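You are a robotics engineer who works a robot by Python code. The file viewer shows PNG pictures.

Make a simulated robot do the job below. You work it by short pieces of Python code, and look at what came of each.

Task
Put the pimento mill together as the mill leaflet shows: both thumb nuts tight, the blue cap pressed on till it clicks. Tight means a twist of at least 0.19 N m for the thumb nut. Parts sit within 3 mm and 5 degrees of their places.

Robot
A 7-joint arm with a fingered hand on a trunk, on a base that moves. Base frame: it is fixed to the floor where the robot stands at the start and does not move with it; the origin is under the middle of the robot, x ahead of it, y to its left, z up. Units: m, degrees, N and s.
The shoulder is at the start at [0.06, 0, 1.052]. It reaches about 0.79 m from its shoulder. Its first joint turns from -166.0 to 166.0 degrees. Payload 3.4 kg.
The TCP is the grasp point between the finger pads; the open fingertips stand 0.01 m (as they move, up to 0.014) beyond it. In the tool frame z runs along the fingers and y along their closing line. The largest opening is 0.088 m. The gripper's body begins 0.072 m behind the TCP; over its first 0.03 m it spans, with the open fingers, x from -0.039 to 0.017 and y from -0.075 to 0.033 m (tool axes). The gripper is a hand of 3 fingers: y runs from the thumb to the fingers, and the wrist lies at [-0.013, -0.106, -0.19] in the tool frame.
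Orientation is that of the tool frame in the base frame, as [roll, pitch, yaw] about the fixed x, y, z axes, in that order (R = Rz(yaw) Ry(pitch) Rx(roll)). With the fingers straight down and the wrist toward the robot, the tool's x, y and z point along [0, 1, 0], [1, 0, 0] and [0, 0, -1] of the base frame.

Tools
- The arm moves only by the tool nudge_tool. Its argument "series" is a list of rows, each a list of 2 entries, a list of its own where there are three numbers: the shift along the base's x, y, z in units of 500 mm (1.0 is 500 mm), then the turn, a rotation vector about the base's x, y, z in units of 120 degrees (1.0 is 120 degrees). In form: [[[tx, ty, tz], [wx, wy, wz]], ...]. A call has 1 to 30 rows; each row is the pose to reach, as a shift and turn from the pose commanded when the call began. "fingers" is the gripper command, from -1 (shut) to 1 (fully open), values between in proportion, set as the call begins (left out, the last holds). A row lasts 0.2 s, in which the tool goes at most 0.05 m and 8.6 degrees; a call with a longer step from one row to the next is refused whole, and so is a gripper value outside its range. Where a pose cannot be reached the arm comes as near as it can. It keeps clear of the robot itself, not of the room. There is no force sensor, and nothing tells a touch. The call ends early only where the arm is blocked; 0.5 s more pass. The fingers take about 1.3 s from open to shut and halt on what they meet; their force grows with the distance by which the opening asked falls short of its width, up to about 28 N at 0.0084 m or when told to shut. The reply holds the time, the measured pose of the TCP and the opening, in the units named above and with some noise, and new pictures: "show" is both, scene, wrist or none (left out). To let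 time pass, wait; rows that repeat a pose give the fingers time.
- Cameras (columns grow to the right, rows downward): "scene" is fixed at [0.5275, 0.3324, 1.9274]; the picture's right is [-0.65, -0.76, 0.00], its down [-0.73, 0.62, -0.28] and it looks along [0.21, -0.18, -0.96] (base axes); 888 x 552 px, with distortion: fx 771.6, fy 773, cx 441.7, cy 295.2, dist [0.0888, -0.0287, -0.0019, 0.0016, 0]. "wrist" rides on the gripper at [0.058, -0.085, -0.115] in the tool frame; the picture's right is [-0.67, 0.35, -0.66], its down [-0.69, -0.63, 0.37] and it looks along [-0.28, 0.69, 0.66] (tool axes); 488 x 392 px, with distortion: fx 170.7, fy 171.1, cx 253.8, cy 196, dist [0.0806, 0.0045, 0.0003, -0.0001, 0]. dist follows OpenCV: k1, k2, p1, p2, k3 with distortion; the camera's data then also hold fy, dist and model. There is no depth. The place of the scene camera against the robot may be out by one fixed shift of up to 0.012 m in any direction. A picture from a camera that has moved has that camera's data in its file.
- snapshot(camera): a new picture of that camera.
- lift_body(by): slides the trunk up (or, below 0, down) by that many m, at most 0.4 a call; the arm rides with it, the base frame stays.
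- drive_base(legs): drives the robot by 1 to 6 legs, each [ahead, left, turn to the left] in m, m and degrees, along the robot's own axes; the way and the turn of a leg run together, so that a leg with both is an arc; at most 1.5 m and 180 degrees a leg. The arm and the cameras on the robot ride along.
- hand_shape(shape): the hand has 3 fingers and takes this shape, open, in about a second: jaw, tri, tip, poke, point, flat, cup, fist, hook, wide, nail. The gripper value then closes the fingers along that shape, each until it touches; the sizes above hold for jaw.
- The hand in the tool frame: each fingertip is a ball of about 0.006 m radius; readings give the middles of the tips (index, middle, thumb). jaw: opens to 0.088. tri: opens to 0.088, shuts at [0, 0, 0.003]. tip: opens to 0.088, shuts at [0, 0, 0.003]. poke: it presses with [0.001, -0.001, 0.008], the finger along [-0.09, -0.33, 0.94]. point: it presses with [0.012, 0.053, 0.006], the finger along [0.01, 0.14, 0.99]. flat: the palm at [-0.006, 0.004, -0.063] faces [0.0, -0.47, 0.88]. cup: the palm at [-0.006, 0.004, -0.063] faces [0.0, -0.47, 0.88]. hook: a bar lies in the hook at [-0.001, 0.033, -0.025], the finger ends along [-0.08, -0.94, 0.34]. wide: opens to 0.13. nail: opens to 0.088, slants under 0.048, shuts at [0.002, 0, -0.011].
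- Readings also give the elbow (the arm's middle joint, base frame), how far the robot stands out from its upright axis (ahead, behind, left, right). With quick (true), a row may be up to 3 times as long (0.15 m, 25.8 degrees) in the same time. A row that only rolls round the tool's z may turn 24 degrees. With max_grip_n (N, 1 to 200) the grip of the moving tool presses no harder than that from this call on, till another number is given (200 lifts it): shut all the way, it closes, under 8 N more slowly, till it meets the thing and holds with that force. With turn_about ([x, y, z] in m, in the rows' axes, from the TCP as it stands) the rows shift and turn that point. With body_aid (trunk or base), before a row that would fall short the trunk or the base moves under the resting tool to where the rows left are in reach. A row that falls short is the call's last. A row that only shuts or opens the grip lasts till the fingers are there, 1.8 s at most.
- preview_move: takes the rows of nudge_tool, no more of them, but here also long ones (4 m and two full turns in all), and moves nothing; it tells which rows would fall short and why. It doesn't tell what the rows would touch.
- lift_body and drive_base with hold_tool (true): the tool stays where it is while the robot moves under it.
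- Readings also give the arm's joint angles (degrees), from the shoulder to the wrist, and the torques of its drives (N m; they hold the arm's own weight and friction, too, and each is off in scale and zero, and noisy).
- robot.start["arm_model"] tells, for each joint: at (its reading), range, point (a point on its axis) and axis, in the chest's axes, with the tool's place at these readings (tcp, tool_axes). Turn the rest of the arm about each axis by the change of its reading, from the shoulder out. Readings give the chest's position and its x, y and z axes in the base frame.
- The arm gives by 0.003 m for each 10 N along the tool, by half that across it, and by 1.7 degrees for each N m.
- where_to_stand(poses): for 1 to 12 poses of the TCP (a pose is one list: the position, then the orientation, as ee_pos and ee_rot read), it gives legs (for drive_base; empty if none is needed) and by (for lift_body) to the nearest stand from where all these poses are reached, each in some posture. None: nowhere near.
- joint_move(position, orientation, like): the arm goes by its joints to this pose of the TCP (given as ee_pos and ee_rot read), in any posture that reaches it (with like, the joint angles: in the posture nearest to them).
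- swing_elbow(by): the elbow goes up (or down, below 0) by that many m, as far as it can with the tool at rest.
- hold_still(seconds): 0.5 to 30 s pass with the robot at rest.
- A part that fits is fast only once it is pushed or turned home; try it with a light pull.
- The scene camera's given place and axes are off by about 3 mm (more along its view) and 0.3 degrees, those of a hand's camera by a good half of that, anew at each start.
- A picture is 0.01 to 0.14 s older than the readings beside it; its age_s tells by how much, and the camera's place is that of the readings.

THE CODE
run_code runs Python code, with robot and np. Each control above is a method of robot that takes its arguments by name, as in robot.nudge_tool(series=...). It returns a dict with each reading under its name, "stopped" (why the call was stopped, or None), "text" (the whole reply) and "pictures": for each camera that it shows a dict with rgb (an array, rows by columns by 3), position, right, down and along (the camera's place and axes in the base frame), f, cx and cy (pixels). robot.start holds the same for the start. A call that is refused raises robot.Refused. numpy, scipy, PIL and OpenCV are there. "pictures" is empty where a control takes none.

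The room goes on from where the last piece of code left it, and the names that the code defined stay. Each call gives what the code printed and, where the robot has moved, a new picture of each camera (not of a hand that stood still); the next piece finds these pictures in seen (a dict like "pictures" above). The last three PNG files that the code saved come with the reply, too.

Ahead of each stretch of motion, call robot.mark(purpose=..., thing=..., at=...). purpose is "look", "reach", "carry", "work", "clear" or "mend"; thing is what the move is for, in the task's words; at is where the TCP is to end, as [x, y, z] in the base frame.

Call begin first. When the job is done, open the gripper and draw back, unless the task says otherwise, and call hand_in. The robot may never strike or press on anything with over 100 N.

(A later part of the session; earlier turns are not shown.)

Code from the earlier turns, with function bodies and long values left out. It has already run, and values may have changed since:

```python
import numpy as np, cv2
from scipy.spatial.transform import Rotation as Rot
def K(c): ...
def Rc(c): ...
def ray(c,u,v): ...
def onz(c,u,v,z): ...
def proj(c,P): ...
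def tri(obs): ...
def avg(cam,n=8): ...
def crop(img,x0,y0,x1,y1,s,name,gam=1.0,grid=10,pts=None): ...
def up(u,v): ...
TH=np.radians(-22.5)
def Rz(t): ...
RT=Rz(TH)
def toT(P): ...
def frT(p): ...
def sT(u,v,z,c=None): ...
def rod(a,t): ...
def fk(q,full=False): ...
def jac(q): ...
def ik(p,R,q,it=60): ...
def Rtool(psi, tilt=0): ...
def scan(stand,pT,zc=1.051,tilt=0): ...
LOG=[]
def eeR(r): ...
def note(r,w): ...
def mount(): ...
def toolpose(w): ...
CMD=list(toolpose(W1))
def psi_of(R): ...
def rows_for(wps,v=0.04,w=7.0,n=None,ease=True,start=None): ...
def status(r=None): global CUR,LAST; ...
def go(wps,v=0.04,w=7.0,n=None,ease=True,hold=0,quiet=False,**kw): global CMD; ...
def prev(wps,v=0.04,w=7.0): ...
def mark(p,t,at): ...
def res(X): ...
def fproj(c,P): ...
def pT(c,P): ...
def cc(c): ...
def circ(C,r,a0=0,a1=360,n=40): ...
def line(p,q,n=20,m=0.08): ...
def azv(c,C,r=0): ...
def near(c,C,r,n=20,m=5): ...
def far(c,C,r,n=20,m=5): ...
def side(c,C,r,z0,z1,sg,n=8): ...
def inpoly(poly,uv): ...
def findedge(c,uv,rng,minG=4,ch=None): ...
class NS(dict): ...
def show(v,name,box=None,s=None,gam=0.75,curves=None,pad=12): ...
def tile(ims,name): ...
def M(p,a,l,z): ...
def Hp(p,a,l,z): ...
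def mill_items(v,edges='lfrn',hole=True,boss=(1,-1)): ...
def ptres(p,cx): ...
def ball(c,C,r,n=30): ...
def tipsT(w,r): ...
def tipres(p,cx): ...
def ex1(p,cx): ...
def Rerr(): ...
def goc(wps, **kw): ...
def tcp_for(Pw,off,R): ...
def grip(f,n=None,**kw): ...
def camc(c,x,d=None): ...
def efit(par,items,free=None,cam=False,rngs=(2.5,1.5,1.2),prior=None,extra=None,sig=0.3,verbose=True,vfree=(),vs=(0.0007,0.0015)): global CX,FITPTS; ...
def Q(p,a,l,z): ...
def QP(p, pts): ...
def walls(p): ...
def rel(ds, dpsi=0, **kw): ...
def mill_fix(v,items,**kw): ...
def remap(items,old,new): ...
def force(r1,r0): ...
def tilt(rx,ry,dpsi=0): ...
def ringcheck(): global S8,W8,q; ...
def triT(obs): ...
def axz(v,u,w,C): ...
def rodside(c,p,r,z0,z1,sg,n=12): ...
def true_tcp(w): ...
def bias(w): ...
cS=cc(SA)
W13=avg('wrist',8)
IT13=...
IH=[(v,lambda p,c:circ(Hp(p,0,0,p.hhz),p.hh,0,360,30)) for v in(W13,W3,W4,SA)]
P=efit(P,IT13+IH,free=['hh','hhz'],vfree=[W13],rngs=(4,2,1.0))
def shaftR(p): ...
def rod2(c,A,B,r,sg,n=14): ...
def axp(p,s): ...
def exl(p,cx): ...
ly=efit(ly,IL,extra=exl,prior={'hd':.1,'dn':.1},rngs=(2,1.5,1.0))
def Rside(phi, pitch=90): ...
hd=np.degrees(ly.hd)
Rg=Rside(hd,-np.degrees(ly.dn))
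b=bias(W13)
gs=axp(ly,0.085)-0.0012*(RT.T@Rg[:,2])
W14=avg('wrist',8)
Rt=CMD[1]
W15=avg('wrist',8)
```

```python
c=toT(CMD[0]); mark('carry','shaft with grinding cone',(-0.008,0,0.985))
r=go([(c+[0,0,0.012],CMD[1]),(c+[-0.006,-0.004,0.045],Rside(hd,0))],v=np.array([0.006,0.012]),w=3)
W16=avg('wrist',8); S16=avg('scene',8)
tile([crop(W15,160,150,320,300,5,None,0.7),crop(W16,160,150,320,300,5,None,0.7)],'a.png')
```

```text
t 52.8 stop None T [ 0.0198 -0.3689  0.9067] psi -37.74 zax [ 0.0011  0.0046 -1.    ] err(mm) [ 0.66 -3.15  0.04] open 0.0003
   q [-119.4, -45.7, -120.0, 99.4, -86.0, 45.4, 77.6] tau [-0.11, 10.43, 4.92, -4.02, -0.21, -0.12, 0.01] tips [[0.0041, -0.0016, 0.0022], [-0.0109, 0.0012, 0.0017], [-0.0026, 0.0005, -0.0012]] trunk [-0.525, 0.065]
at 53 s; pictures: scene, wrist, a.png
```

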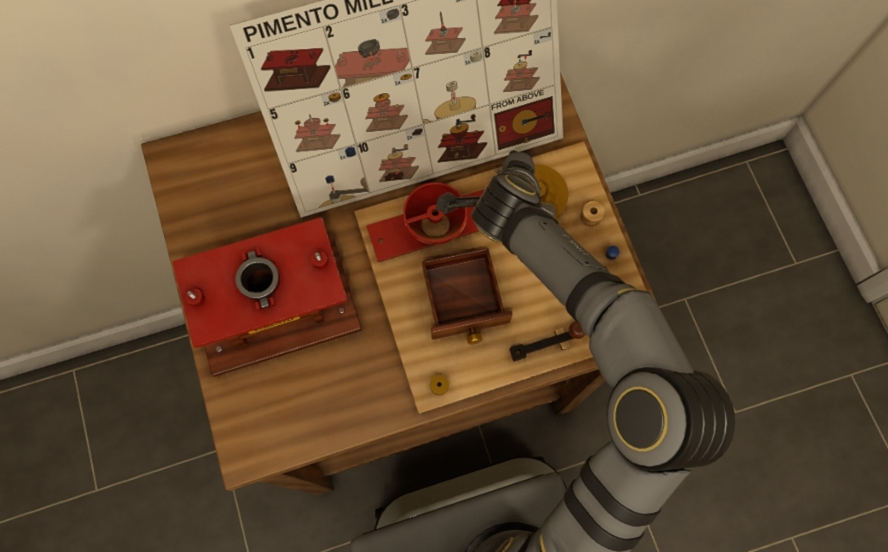

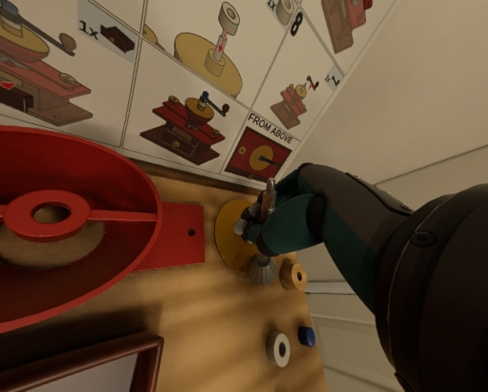

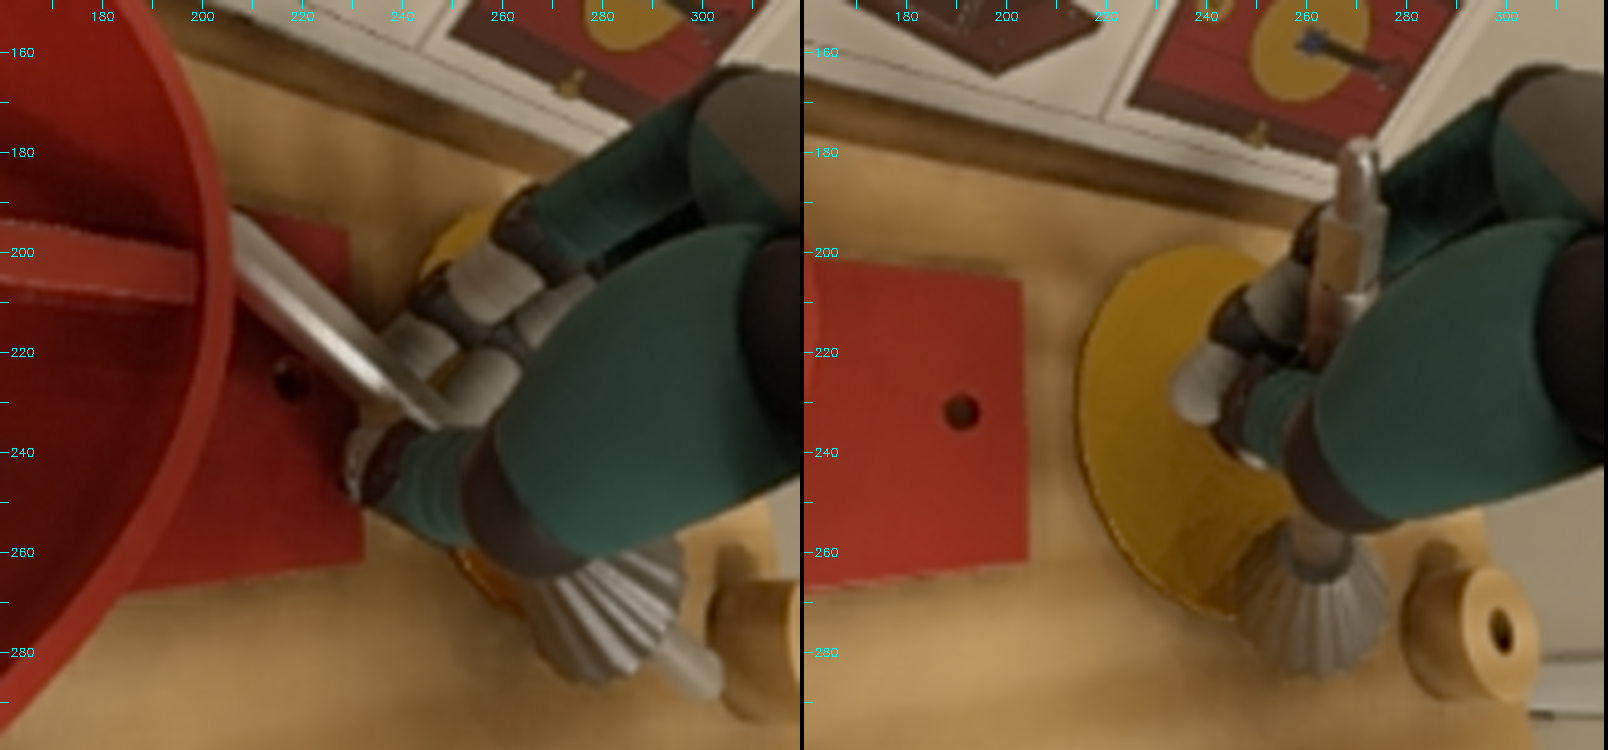

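```python
W16['d']=W13['d'].copy()
IT16=[it for i,it in enumerate(remap(IT13,W13,W16)) if i!=1]+[(W16,lambda p,c:line(Hp(p,p.pw,-p.ph,p.pz),Hp(p,-p.pw,-p.ph,p.pz),15))]+remap(IH,W13,W16)
efit(P,IT16,free=[],vfree=[W16],rngs=(4,2,1.0))
crop(W16,230,170,310,300,9,'a.png',0.6)
crop(S16,470,140,620,270,8,'b.png',0.6)
```

```text
cost 26.0 
res 0:30/0.05/0.17 1:26/-0.01/0.23 2:24/0.08/0.11 3:15/-0.03/0.20 4:27/-0.14/0.30
  view d (T, mm, mrad) [0.81 0.88 0.53] [ 0.34  2.53 -1.77]
at 53 s; pictures: a.png, b.png
```

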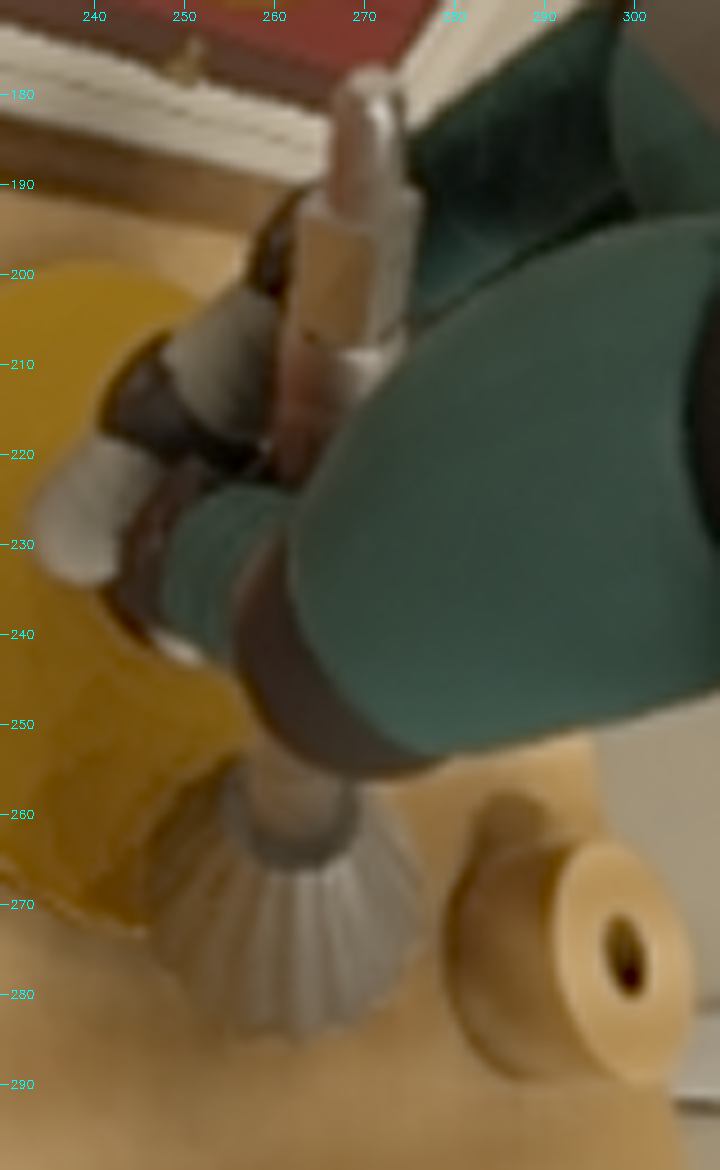

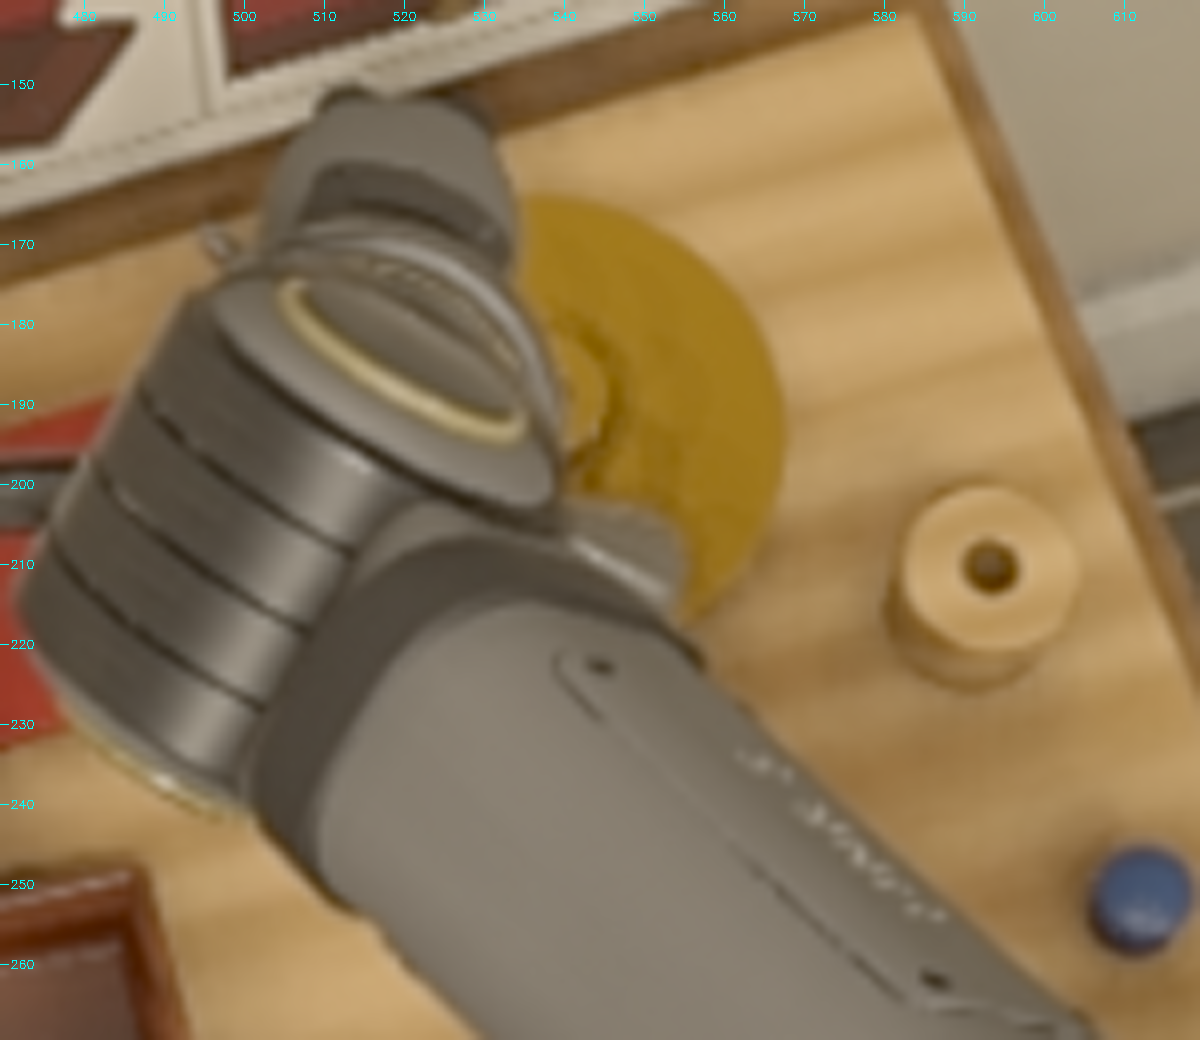

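```python
tp,e=triT([(W16,270.7,177.6),(S16,495.3,168.7)]); print(tp,e)
c=cc(W16); o=toT(c['position']); d=ray(c,261,270.5)@RT
ts=np.linspace(0.1,0.3,400); k=np.argmin(np.abs(np.linalg.norm(o+ts[:,None]*d-tp,axis=1)-0.127)+(ts<0.17)); cone=o+ts[k]*d
u=(tp-cone)/np.linalg.norm(tp-cone); print(cone,ts[k],u,np.degrees(np.arcsin(u[2])),'foot',cone-0.026*u, pT(cc(S16),cone))
Rt=CMD[1]; tt=true_tcp(W16)
for s in (0,0.025,0.05,0.07,0.085,0.1,0.11,0.128,0.153): print(s,Rt.T@RT@(cone+(s-0.026)*u-tt)*1e3)
```

```text
[ 0.0377 -0.3489  0.963 ] [array([0.1 , 0.65]), array([-0.18, -0.25])]
[-0.0169 -0.4163  0.8704] 0.21077694235588973 [0.4309 0.5309 0.7297] 46.8643563681442 foot [-0.0281 -0.4301  0.8514] [[546.2628 215.5791]]
0 [-78.933   -0.5062  55.8358]
0.025 [-61.8442  -0.1188  37.5923]
0.05 [-44.7553   0.2685  19.3489]
0.07 [-31.0843   0.5784   4.7542]
0.085 [-20.831    0.8108  -6.1919]
0.1 [-10.5777   1.0432 -17.1379]
0.11 [ -3.7422   1.1981 -24.4353]
0.128 [  8.5617   1.477  -37.5706]
0.153 [ 25.6505   1.8643 -55.814 ]
at 53 s; pictures: none, as the robot has not moved
```

```python
b=bias(W15); print(b*1e3)
mark('mend','shaft with grinding cone',axp(ly,0.1))
g2=axp(ly,0.098)+[0,0,0.006]
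r=go([(g2-b+[-0.004,-0.005,0.018],Rside(hd,-2)),(g2-b,Rg)],v=np.array([0.008,0.005]),w=2)
r=grip(-0.35,8)
W17=avg('wrist',8); S17=avg('scene',8); W17['d']=W15['d'].copy()
IT17=[it for i,it in enumerate(remap(IT13,W13,W17)) if i not in(1,)]+remap(IH,W13,W17)
efit(P,IT17,free=[],vfree=[W17],rngs=(4,2,1.0))
show(W17,'a.png',(160,150,320,300),7,curves=[rod2(cc(W17),axp(ly,0.0),axp(ly,0.128),0.005,s,30) for s in(1,-1)]+[ball(cc(W17),t+W17['d'][:3]@RT,0.006) for t in tipsT(W17,LAST)])
crop(S17,470,140,620,270,8,'b.png',0.6)
```

```text
[  7.5066   1.7698 -44.1242]
t 55.2 stop None T [ 0.0266 -0.3591  0.9107] psi -37.72 zax [-0.0601 -0.0789 -0.9951] err(mm) [-0.2  -3.63  0.21] open 0.0003
   q [-125.7, -46.6, -121.5, 95.6, -86.4, 52.5, 76.1] tau [-0.2, 10.34, 4.45, -4.29, -0.35, 0.07, 0.09] tips [[0.0051, -0.0019, 0.0024], [-0.0099, 0.0013, 0.0036], [-0.0023, 0.0005, -0.0006]] trunk [-0.525, 0.065]
t 56.7 stop None T [ 0.0265 -0.3591  0.9109] psi -37.70 zax [-0.0595 -0.0783 -0.9952] err(mm) [-0.3  -3.62  0.35] open 0.0266
   q [-125.7, -46.6, -121.5, 95.6, -86.4, 52.5, 76.1] tau [-0.12, 10.79, 4.62, -4.35, -0.29, 0.0, 0.06] tips [[0.0053, 0.0199, 0.0039], [-0.0101, 0.0202, 0.003], [0.0, -0.0207, 0.0034]] trunk [-0.525, 0.065]
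cost 49.7 
res 0:28/0.04/0.30 1:30/-0.02/0.23 2:24/0.10/0.14 3:27/-0.41/0.55
  view d (T, mm, mrad) [ 1.24  1.11 -0.38] [ 0.56  2.69 -1.85]
at 57 s; pictures: scene, wrist, a.png, b.png
```

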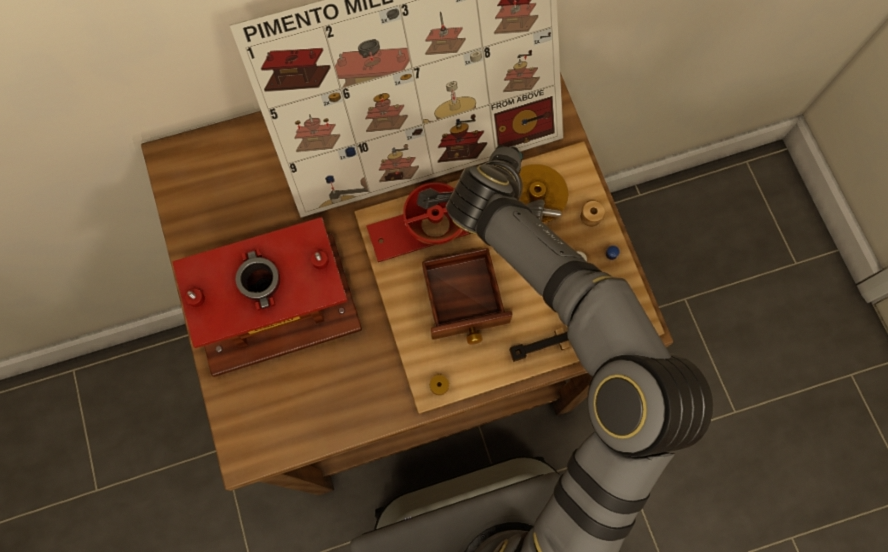

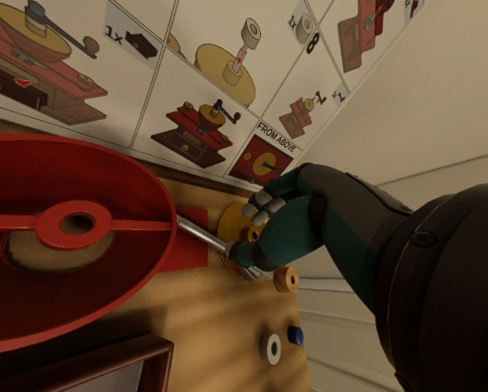

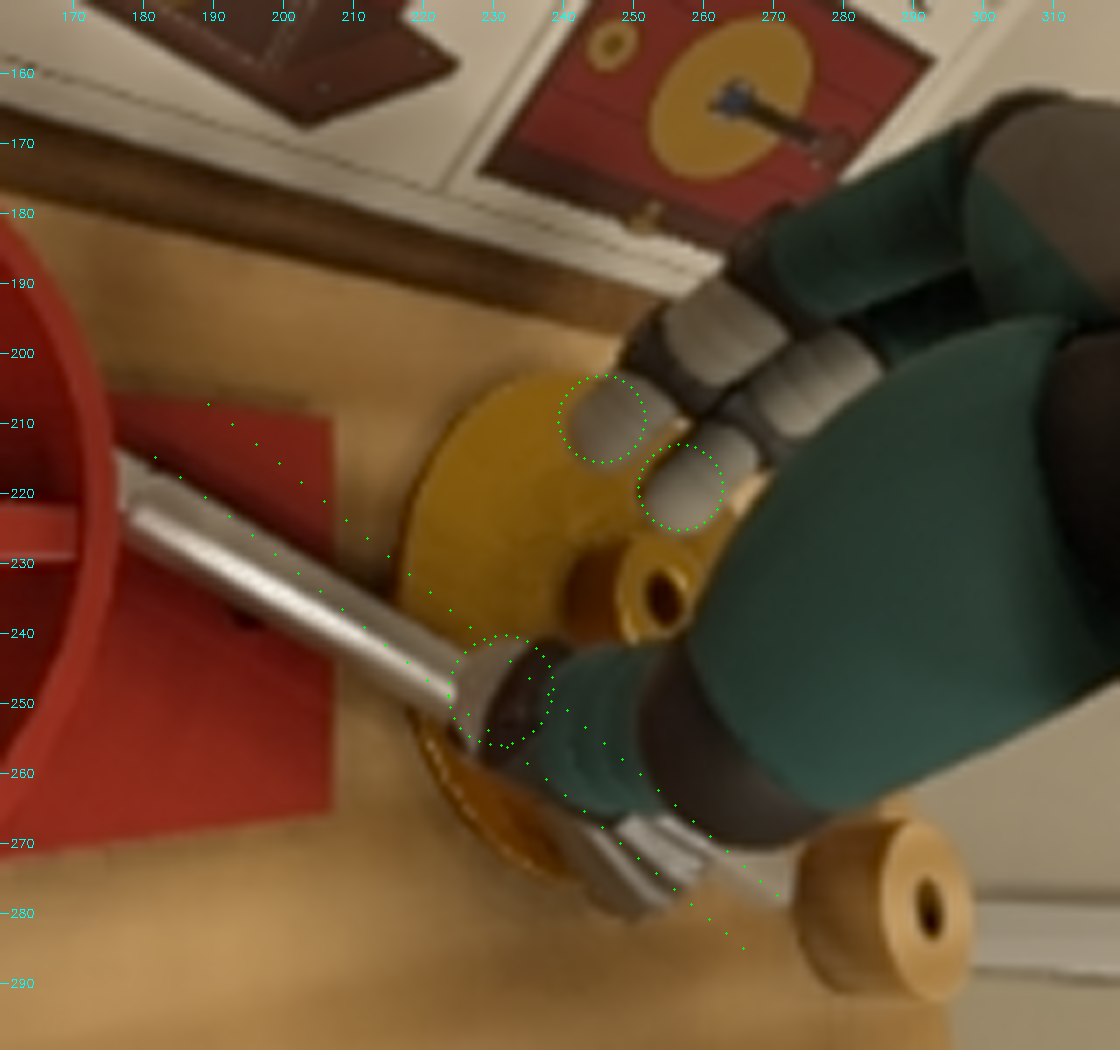

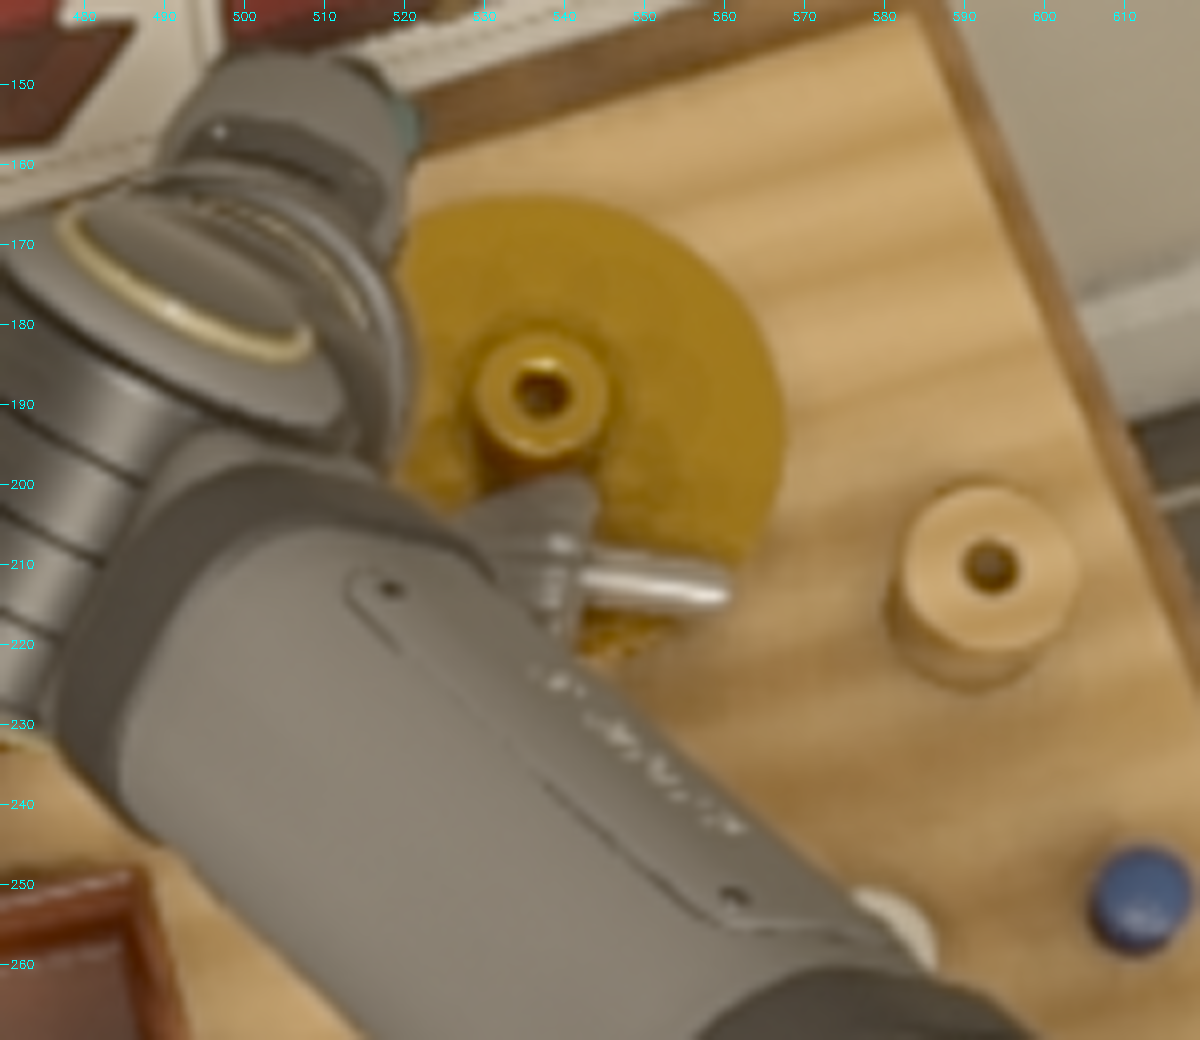

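```python
_avg=avg
def avg(cam,n=8):
    v=_avg(cam,n); v['cmd']=(CMD[0].copy(),CMD[1].copy()); v['r']=LAST; return v
W17['cmd']=(CMD[0].copy(),CMD[1].copy())
def bias(w): return true_tcp(w)-toT(w['cmd'][0])
f0=sT(560.3,213.5,0.8703,cS); m0=sT(180,223,0.8575,cc(W17)); print(f0,m0)
u=(m0-f0)/np.linalg.norm(m0-f0); g=f0+0.085*u
ly=NS(a=g[0],l=g[1],z=g[2],hd=np.arctan2(u[1],u[0]),dn=0.1)
IL=[(v,lambda p,c,sg=sg,s0=s0,s1=s1:rod2(c,axp(p,s0),axp(p,s1),0.005,sg)) for v,s0,s1 in((W17,0.07,0.118),(S17,0.003,0.02)) for sg in(1,-1)]
def exl(p,cx): return np.r_[(pT(cc(S17),axp(p,0.0))[0]-[560.3,213.5])/0.5,(axp(p,0.026)[2]-0.8678)/0.0007]
ly=efit(ly,IL,extra=exl,prior={'hd':.1,'dn':.03},rngs=(2,1.5,1.0))
print([axp(ly,s) for s in(0,0.025,0.085,0.1,0.128,0.153)],np.degrees(ly.hd))
print('tip to hopper axis',np.hypot(*(axp(ly,0.153)[:2]-[P.pa,P.pl])),'bias',bias(W17)*1e3)
tile([show(W17,None,(160,195,290,300),6),show(S17,None,(510,185,570,235),9)],'a.png')
```

```text
[-0.0202 -0.437   0.8703] [ 0.0401 -0.3254  0.8575]
cost 2.1 a=0.0206(0.51) l=-0.3629(0.74) z=0.8614(1.24) hd=1.0633(8.90) dn=0.1079(20.74)
res 0:13/0.02/0.05 1:12/-0.03/0.11 2:14/-0.03/0.15 3:7/0.11/0.14
[array([-0.0205, -0.4368,  0.8705]), array([-0.0084, -0.4151,  0.8678]), array([ 0.0206, -0.3629,  0.8614]), array([ 0.0278, -0.3499,  0.8597]), array([ 0.0414, -0.3256,  0.8567]), array([ 0.0534, -0.3038,  0.854 ])] 60.92425693308903
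tip to hopper axis 0.050923556897903004 bias [ 0.9447 -2.513  -0.0294]
at 57 s; pictures: a.png
```

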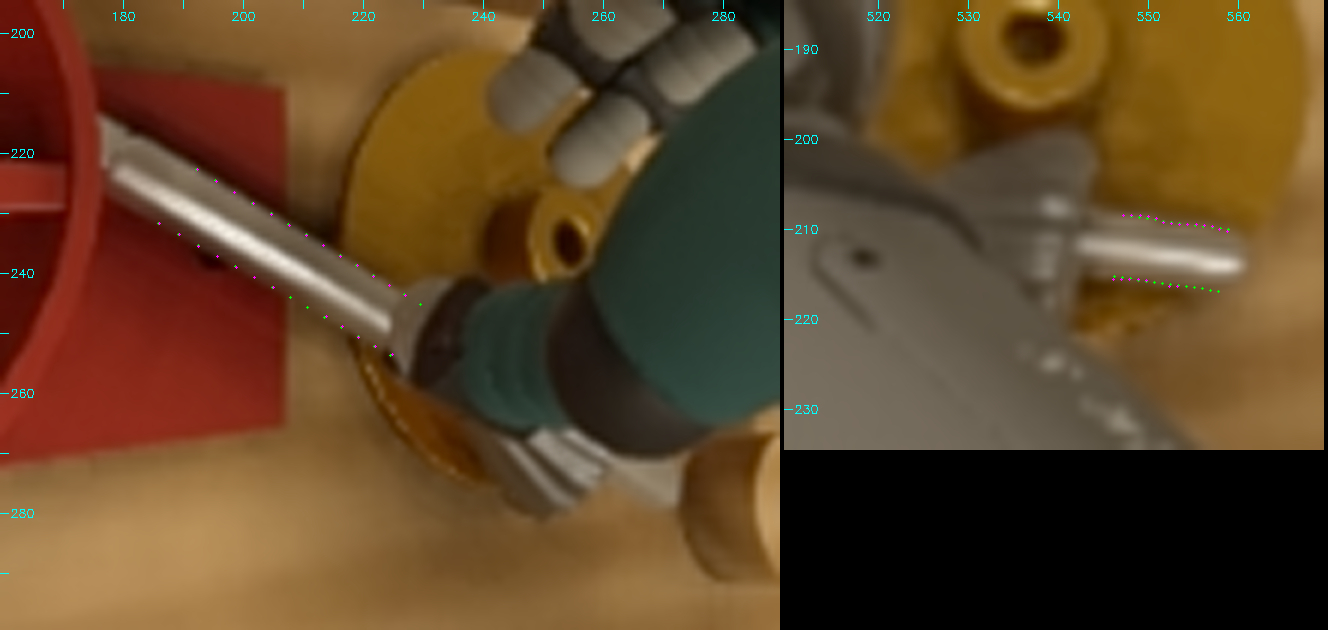

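```python
hd=np.degrees(ly.hd); Rg=Rside(hd,-np.degrees(ly.dn)); b=bias(W17)+[0.0003,0.0003,0.0005]
SG=0.095
gs=axp(ly,SG)-0.0027*(RT.T@Rg[:,2]); print(gs)
r=go([(gs-b-0.02*(RT.T@Rg[:,2]),Rg),(gs-b,Rg)],v=np.array([0.015,0.008]),fingers=-0.45)
W18=avg('wrist',8); W18['d']=W17['d'].copy()
IT18=[it for i,it in enumerate(remap(IT13,W13,W18)) if i not in(1,)]+remap(IH,W13,W18)
efit(P,IT18,free=[],vfree=[W18],rngs=(4,2,1.0))
print('rod in tool',(CMD[1].T@RT@(axp(ly,SG)-true_tcp(W18)))*1e3, force(LAST,LOG[-2][0])[0])
show(W18,'a.png',(160,150,320,300),7,curves=[rod2(cc(W18),axp(ly,0.0),axp(ly,0.128),0.005,s,30) for s in(1,-1)]+[ball(cc(W18),t+W18['d'][:3]@RT,0.006) for t in tipsT(W18,LAST)])
```

```text
[ 0.0255 -0.354   0.863 ]
t 58.3 stop None T [ 0.0252 -0.3536  0.8645] psi -29.25 zax [-0.0536 -0.0903 -0.9945] err(mm) [ 0.88 -1.83  1.96] open 0.0239
   q [-125.3, -50.9, -124.4, 98.9, -94.5, 45.1, 75.7] tau [0.05, 10.4, 4.58, -3.39, -0.32, -0.12, 0.03] tips [[0.0053, 0.0189, 0.0036], [-0.0107, 0.0182, 0.0031], [0.0002, -0.0193, 0.0019]] trunk [-0.525, 0.065]
cost 21.1 
res 0:7/-0.10/0.39 1:33/-0.09/0.21 2:11/0.01/0.08 3:30/0.04/0.24
  view d (T, mm, mrad) [ 0.52  0.26 -0.78] [-0.42  2.36  0.09]
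rod in tool [-0.5638  0.1799  3.4696] [ 2.0016 -0.7446  0.1316]
at 58 s; pictures: scene, wrist, a.png
```

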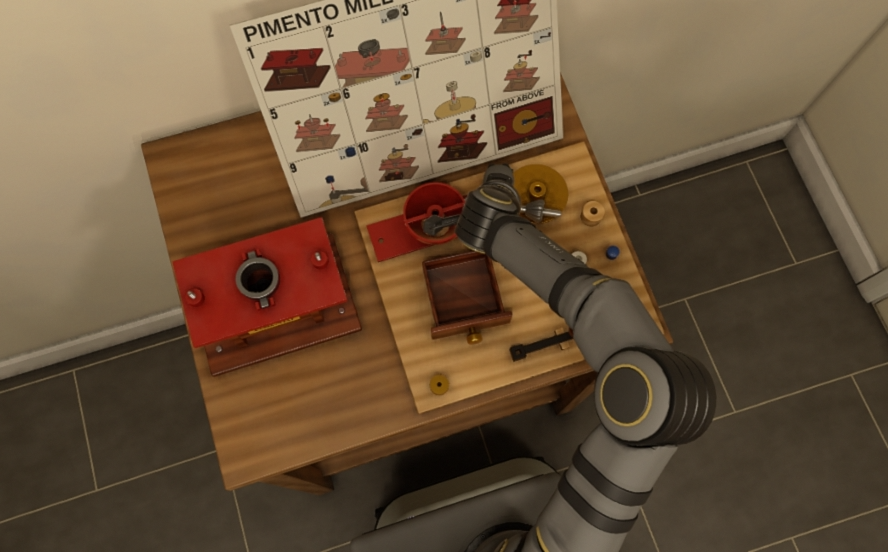

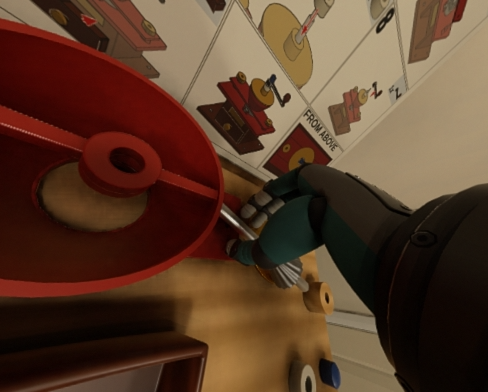

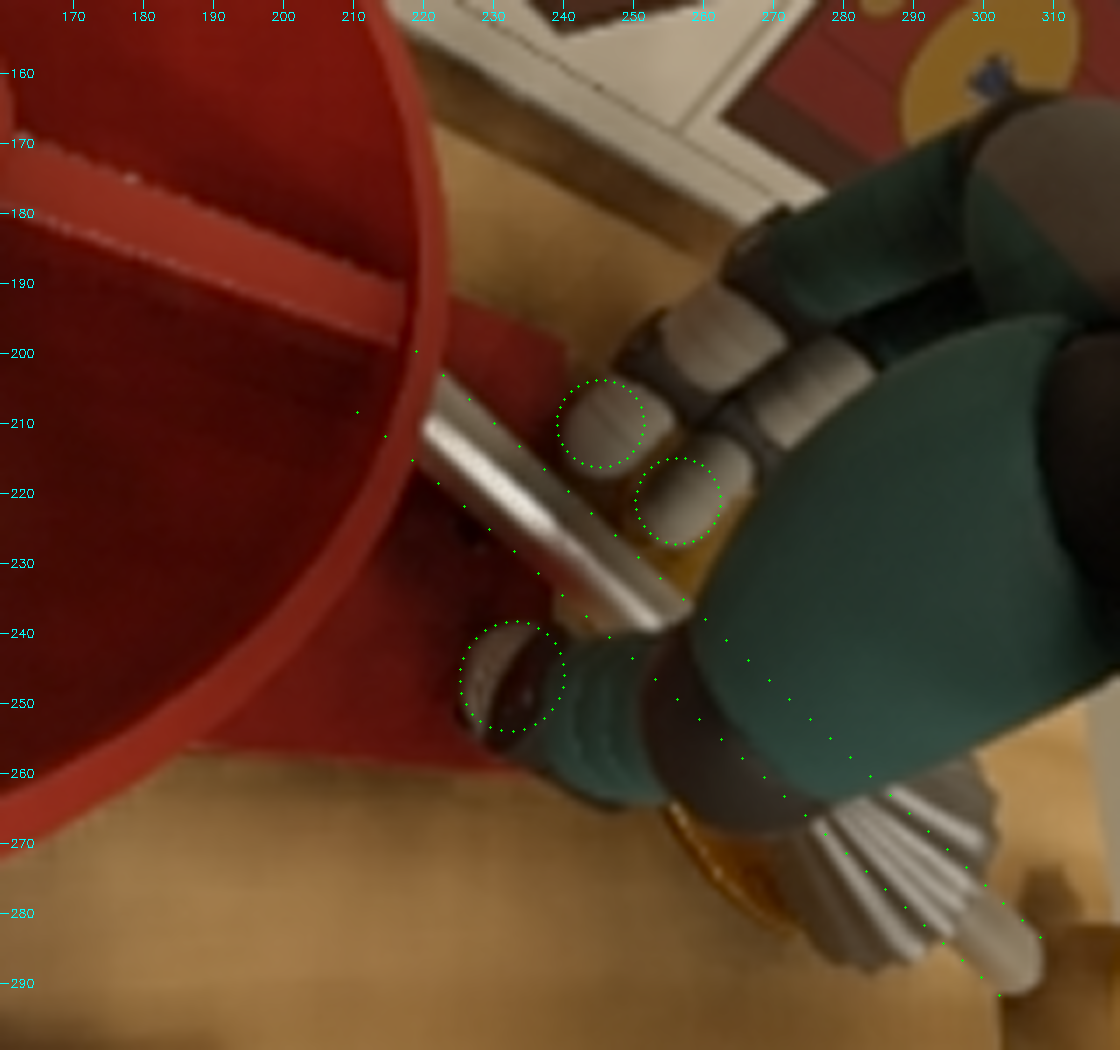

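```python
r=rel([(0,0,-0.001)],n=1,hold=6,fingers=-1,max_grip_n=7)
W19=avg('wrist',8); W19['d']=W18['d'].copy()
efit(P,remap(IT18,W18,W19),free=[],vfree=[W19],rngs=(4,2,1.0))
print('rod in tool',(CMD[1].T@RT@(axp(ly,SG)-true_tcp(W19)))*1e3, force(LAST,LOG[-2][0])[0])
show(W19,'a.png',(200,180,320,300),9,curves=[rod2(cc(W19),axp(ly,0.0),axp(ly,0.128),0.005,s,30) for s in(1,-1)]+[ball(cc(W19),t+W19['d'][:3]@RT,0.006) for t in tipsT(W19,LAST)])
```

```text
t 59.8 stop None T [ 0.0255 -0.3528  0.8639] psi -29.06 zax [-0.0517 -0.0918 -0.9944] err(mm) [ 1.18 -1.05  2.36] open 0.0067
   q [-125.3, -50.9, -124.5, 99.0, -94.8, 45.0, 76.0] tau [-0.34, 9.45, 3.92, -2.95, 0.03, 0.2, -0.05] tips [[0.0047, 0.007, 0.0038], [-0.0092, 0.0097, 0.0028], [0.0001, -0.0097, 0.0021]] trunk [-0.525, 0.065]
   moved(mm) [ 0.31  0.78 -0.6 ]
cost 17.3 
res 0:2/0.05/0.27 1:34/-0.07/0.20 2:11/-0.05/0.14 3:30/0.06/0.19
  view d (T, mm, mrad) [ 0.4  -0.36 -0.83] [ 1.32  2.62 -1.67]
rod in tool [-0.8583  0.0912  2.8479] [-0.138  -0.1294  2.3341]
at 60 s; pictures: scene, wrist, a.png
```

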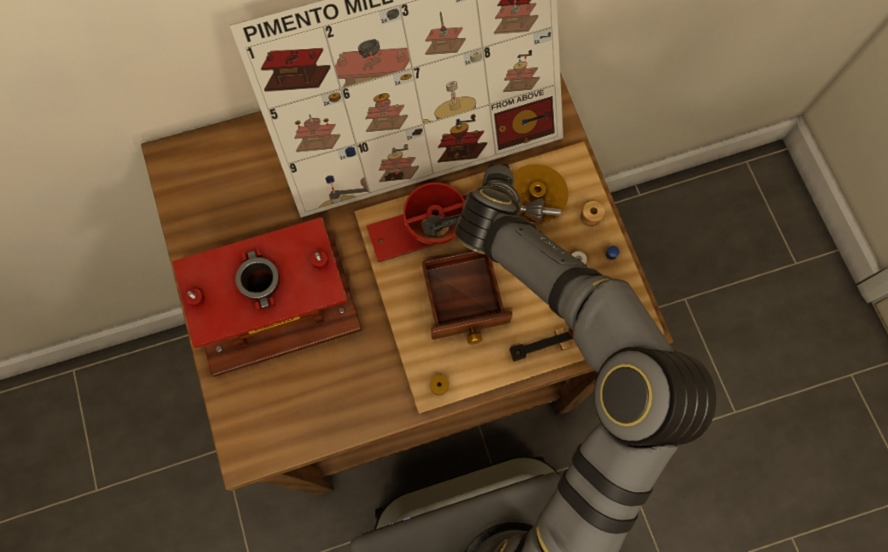

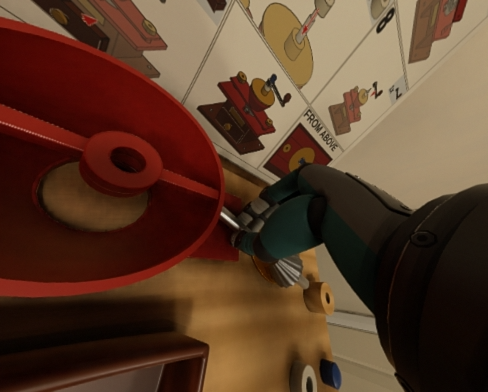

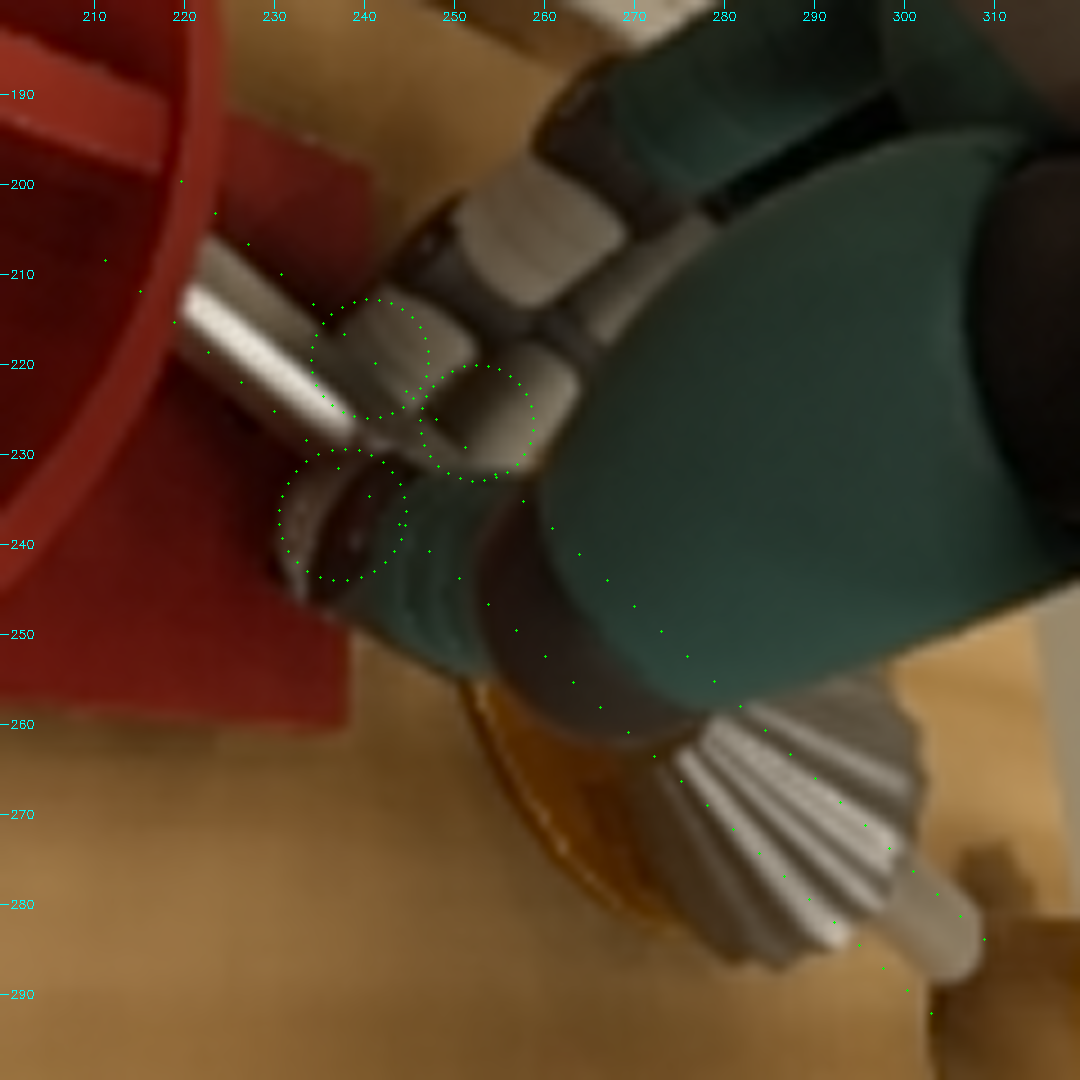

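```python
def rot2(v,e): return np.array([v[0]*np.cos(e)-v[1]*np.sin(e),v[0]*np.sin(e)+v[1]*np.cos(e)])
e0=-ly.dn; G=np.array([SG,0.0028]); C1=np.array([0.0255,-0.017]); F1=np.array([0.0,-0.004])
C1w=np.array([0,axp(ly,0)[2]])+rot2(C1,e0)
es=np.radians(np.linspace(-6,60,600)); e1=es[np.argmax([ (C1w+rot2(F1-C1,e))[1]<0.8483 for e in es])]; F1w=C1w+rot2(F1-C1,e1); print(np.degrees(e1),C1w,F1w)
def gp(e): return C1w+rot2(G-C1,e) if e<e1 else F1w+rot2(G-F1,e)
c0=toT(CMD[0]); f0=axp(ly,0); hv=np.array([np.cos(ly.hd),np.sin(ly.hd),0]); piv=f0+hv*0.005
def wp(e):
    k=(e-e0)/(np.pi/2-e0); dy=-14*k
    d=gp(e)-gp(e0); p=c0+hv*d[0]+[0,0,d[1]+0.001*min(1,4*k)]
    p=piv+Rz(np.radians(dy))@(p-piv); return p,Rside(hd+dy,np.degrees(e))
path=[wp(e) for e in np.linspace(e0,np.pi/2,9)[1:]]
print(path[-1][0])
pe=path[-1][0]
prev(path+[(pe+[0,0,0.05],path[-1][1]),((-0.03,-0.3,1.06),Rside(32)),((-0.03,-0.12,1.09),Rside(12)),((-0.008,0,1.07),Rside(0)),((-0.008,0,0.995),Rside(0))])
mark('mend','shaft with grinding cone',pe)
r=go(path,v=0.012,w=5.5)
W20=avg('wrist',8); S20=avg('scene',8)
tile([crop(W19,160,130,330,310,5,None,0.7),crop(W20,160,130,330,310,5,None,0.7)],'a.png')
crop(S20,500,140,650,290,7,'b.png',0.6)
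```

```text
32.23372287145242 [0.0235 0.8509] [-0.005   0.8483]
[-0.0302 -0.4422  0.9427]
30 would fall short: row 21, 22, 23, 24, 25, 26, 27, 28, 29, 30 (row 21: joint 5 at its end (1 is at the shoulder); short by 0.032 m and 3.0 degrees; another posture of the arm reaches the last pose; with body_aid the robot looks for a place from which the rows are in reach)
fingertips at the last pose, as now bent (base frame): [[0.915, 0.314, 1.001], [0.914, 0.312, 0.987], [0.921, 0.33, 0.996]]
t 64.8 stop None T [-0.0307 -0.4453  0.9442] psi -42.94 zax [0.6812 0.7321 0.0024] err(mm) [-0.5  -3.08  1.52] open 0.0065
   q [-75.2, -84.8, -115.1, 103.1, 61.7, 28.6, -65.1] tau [-0.17, 9.83, 7.66, -0.12, 0.23, 0.96, -0.02] tips [[0.0051, 0.008, 0.0037], [-0.0092, 0.0097, 0.0028], [0.0001, -0.0097, 0.0021]] trunk [-0.525, 0.065]
at 65 s; pictures: scene, wrist, a.png, b.png
```

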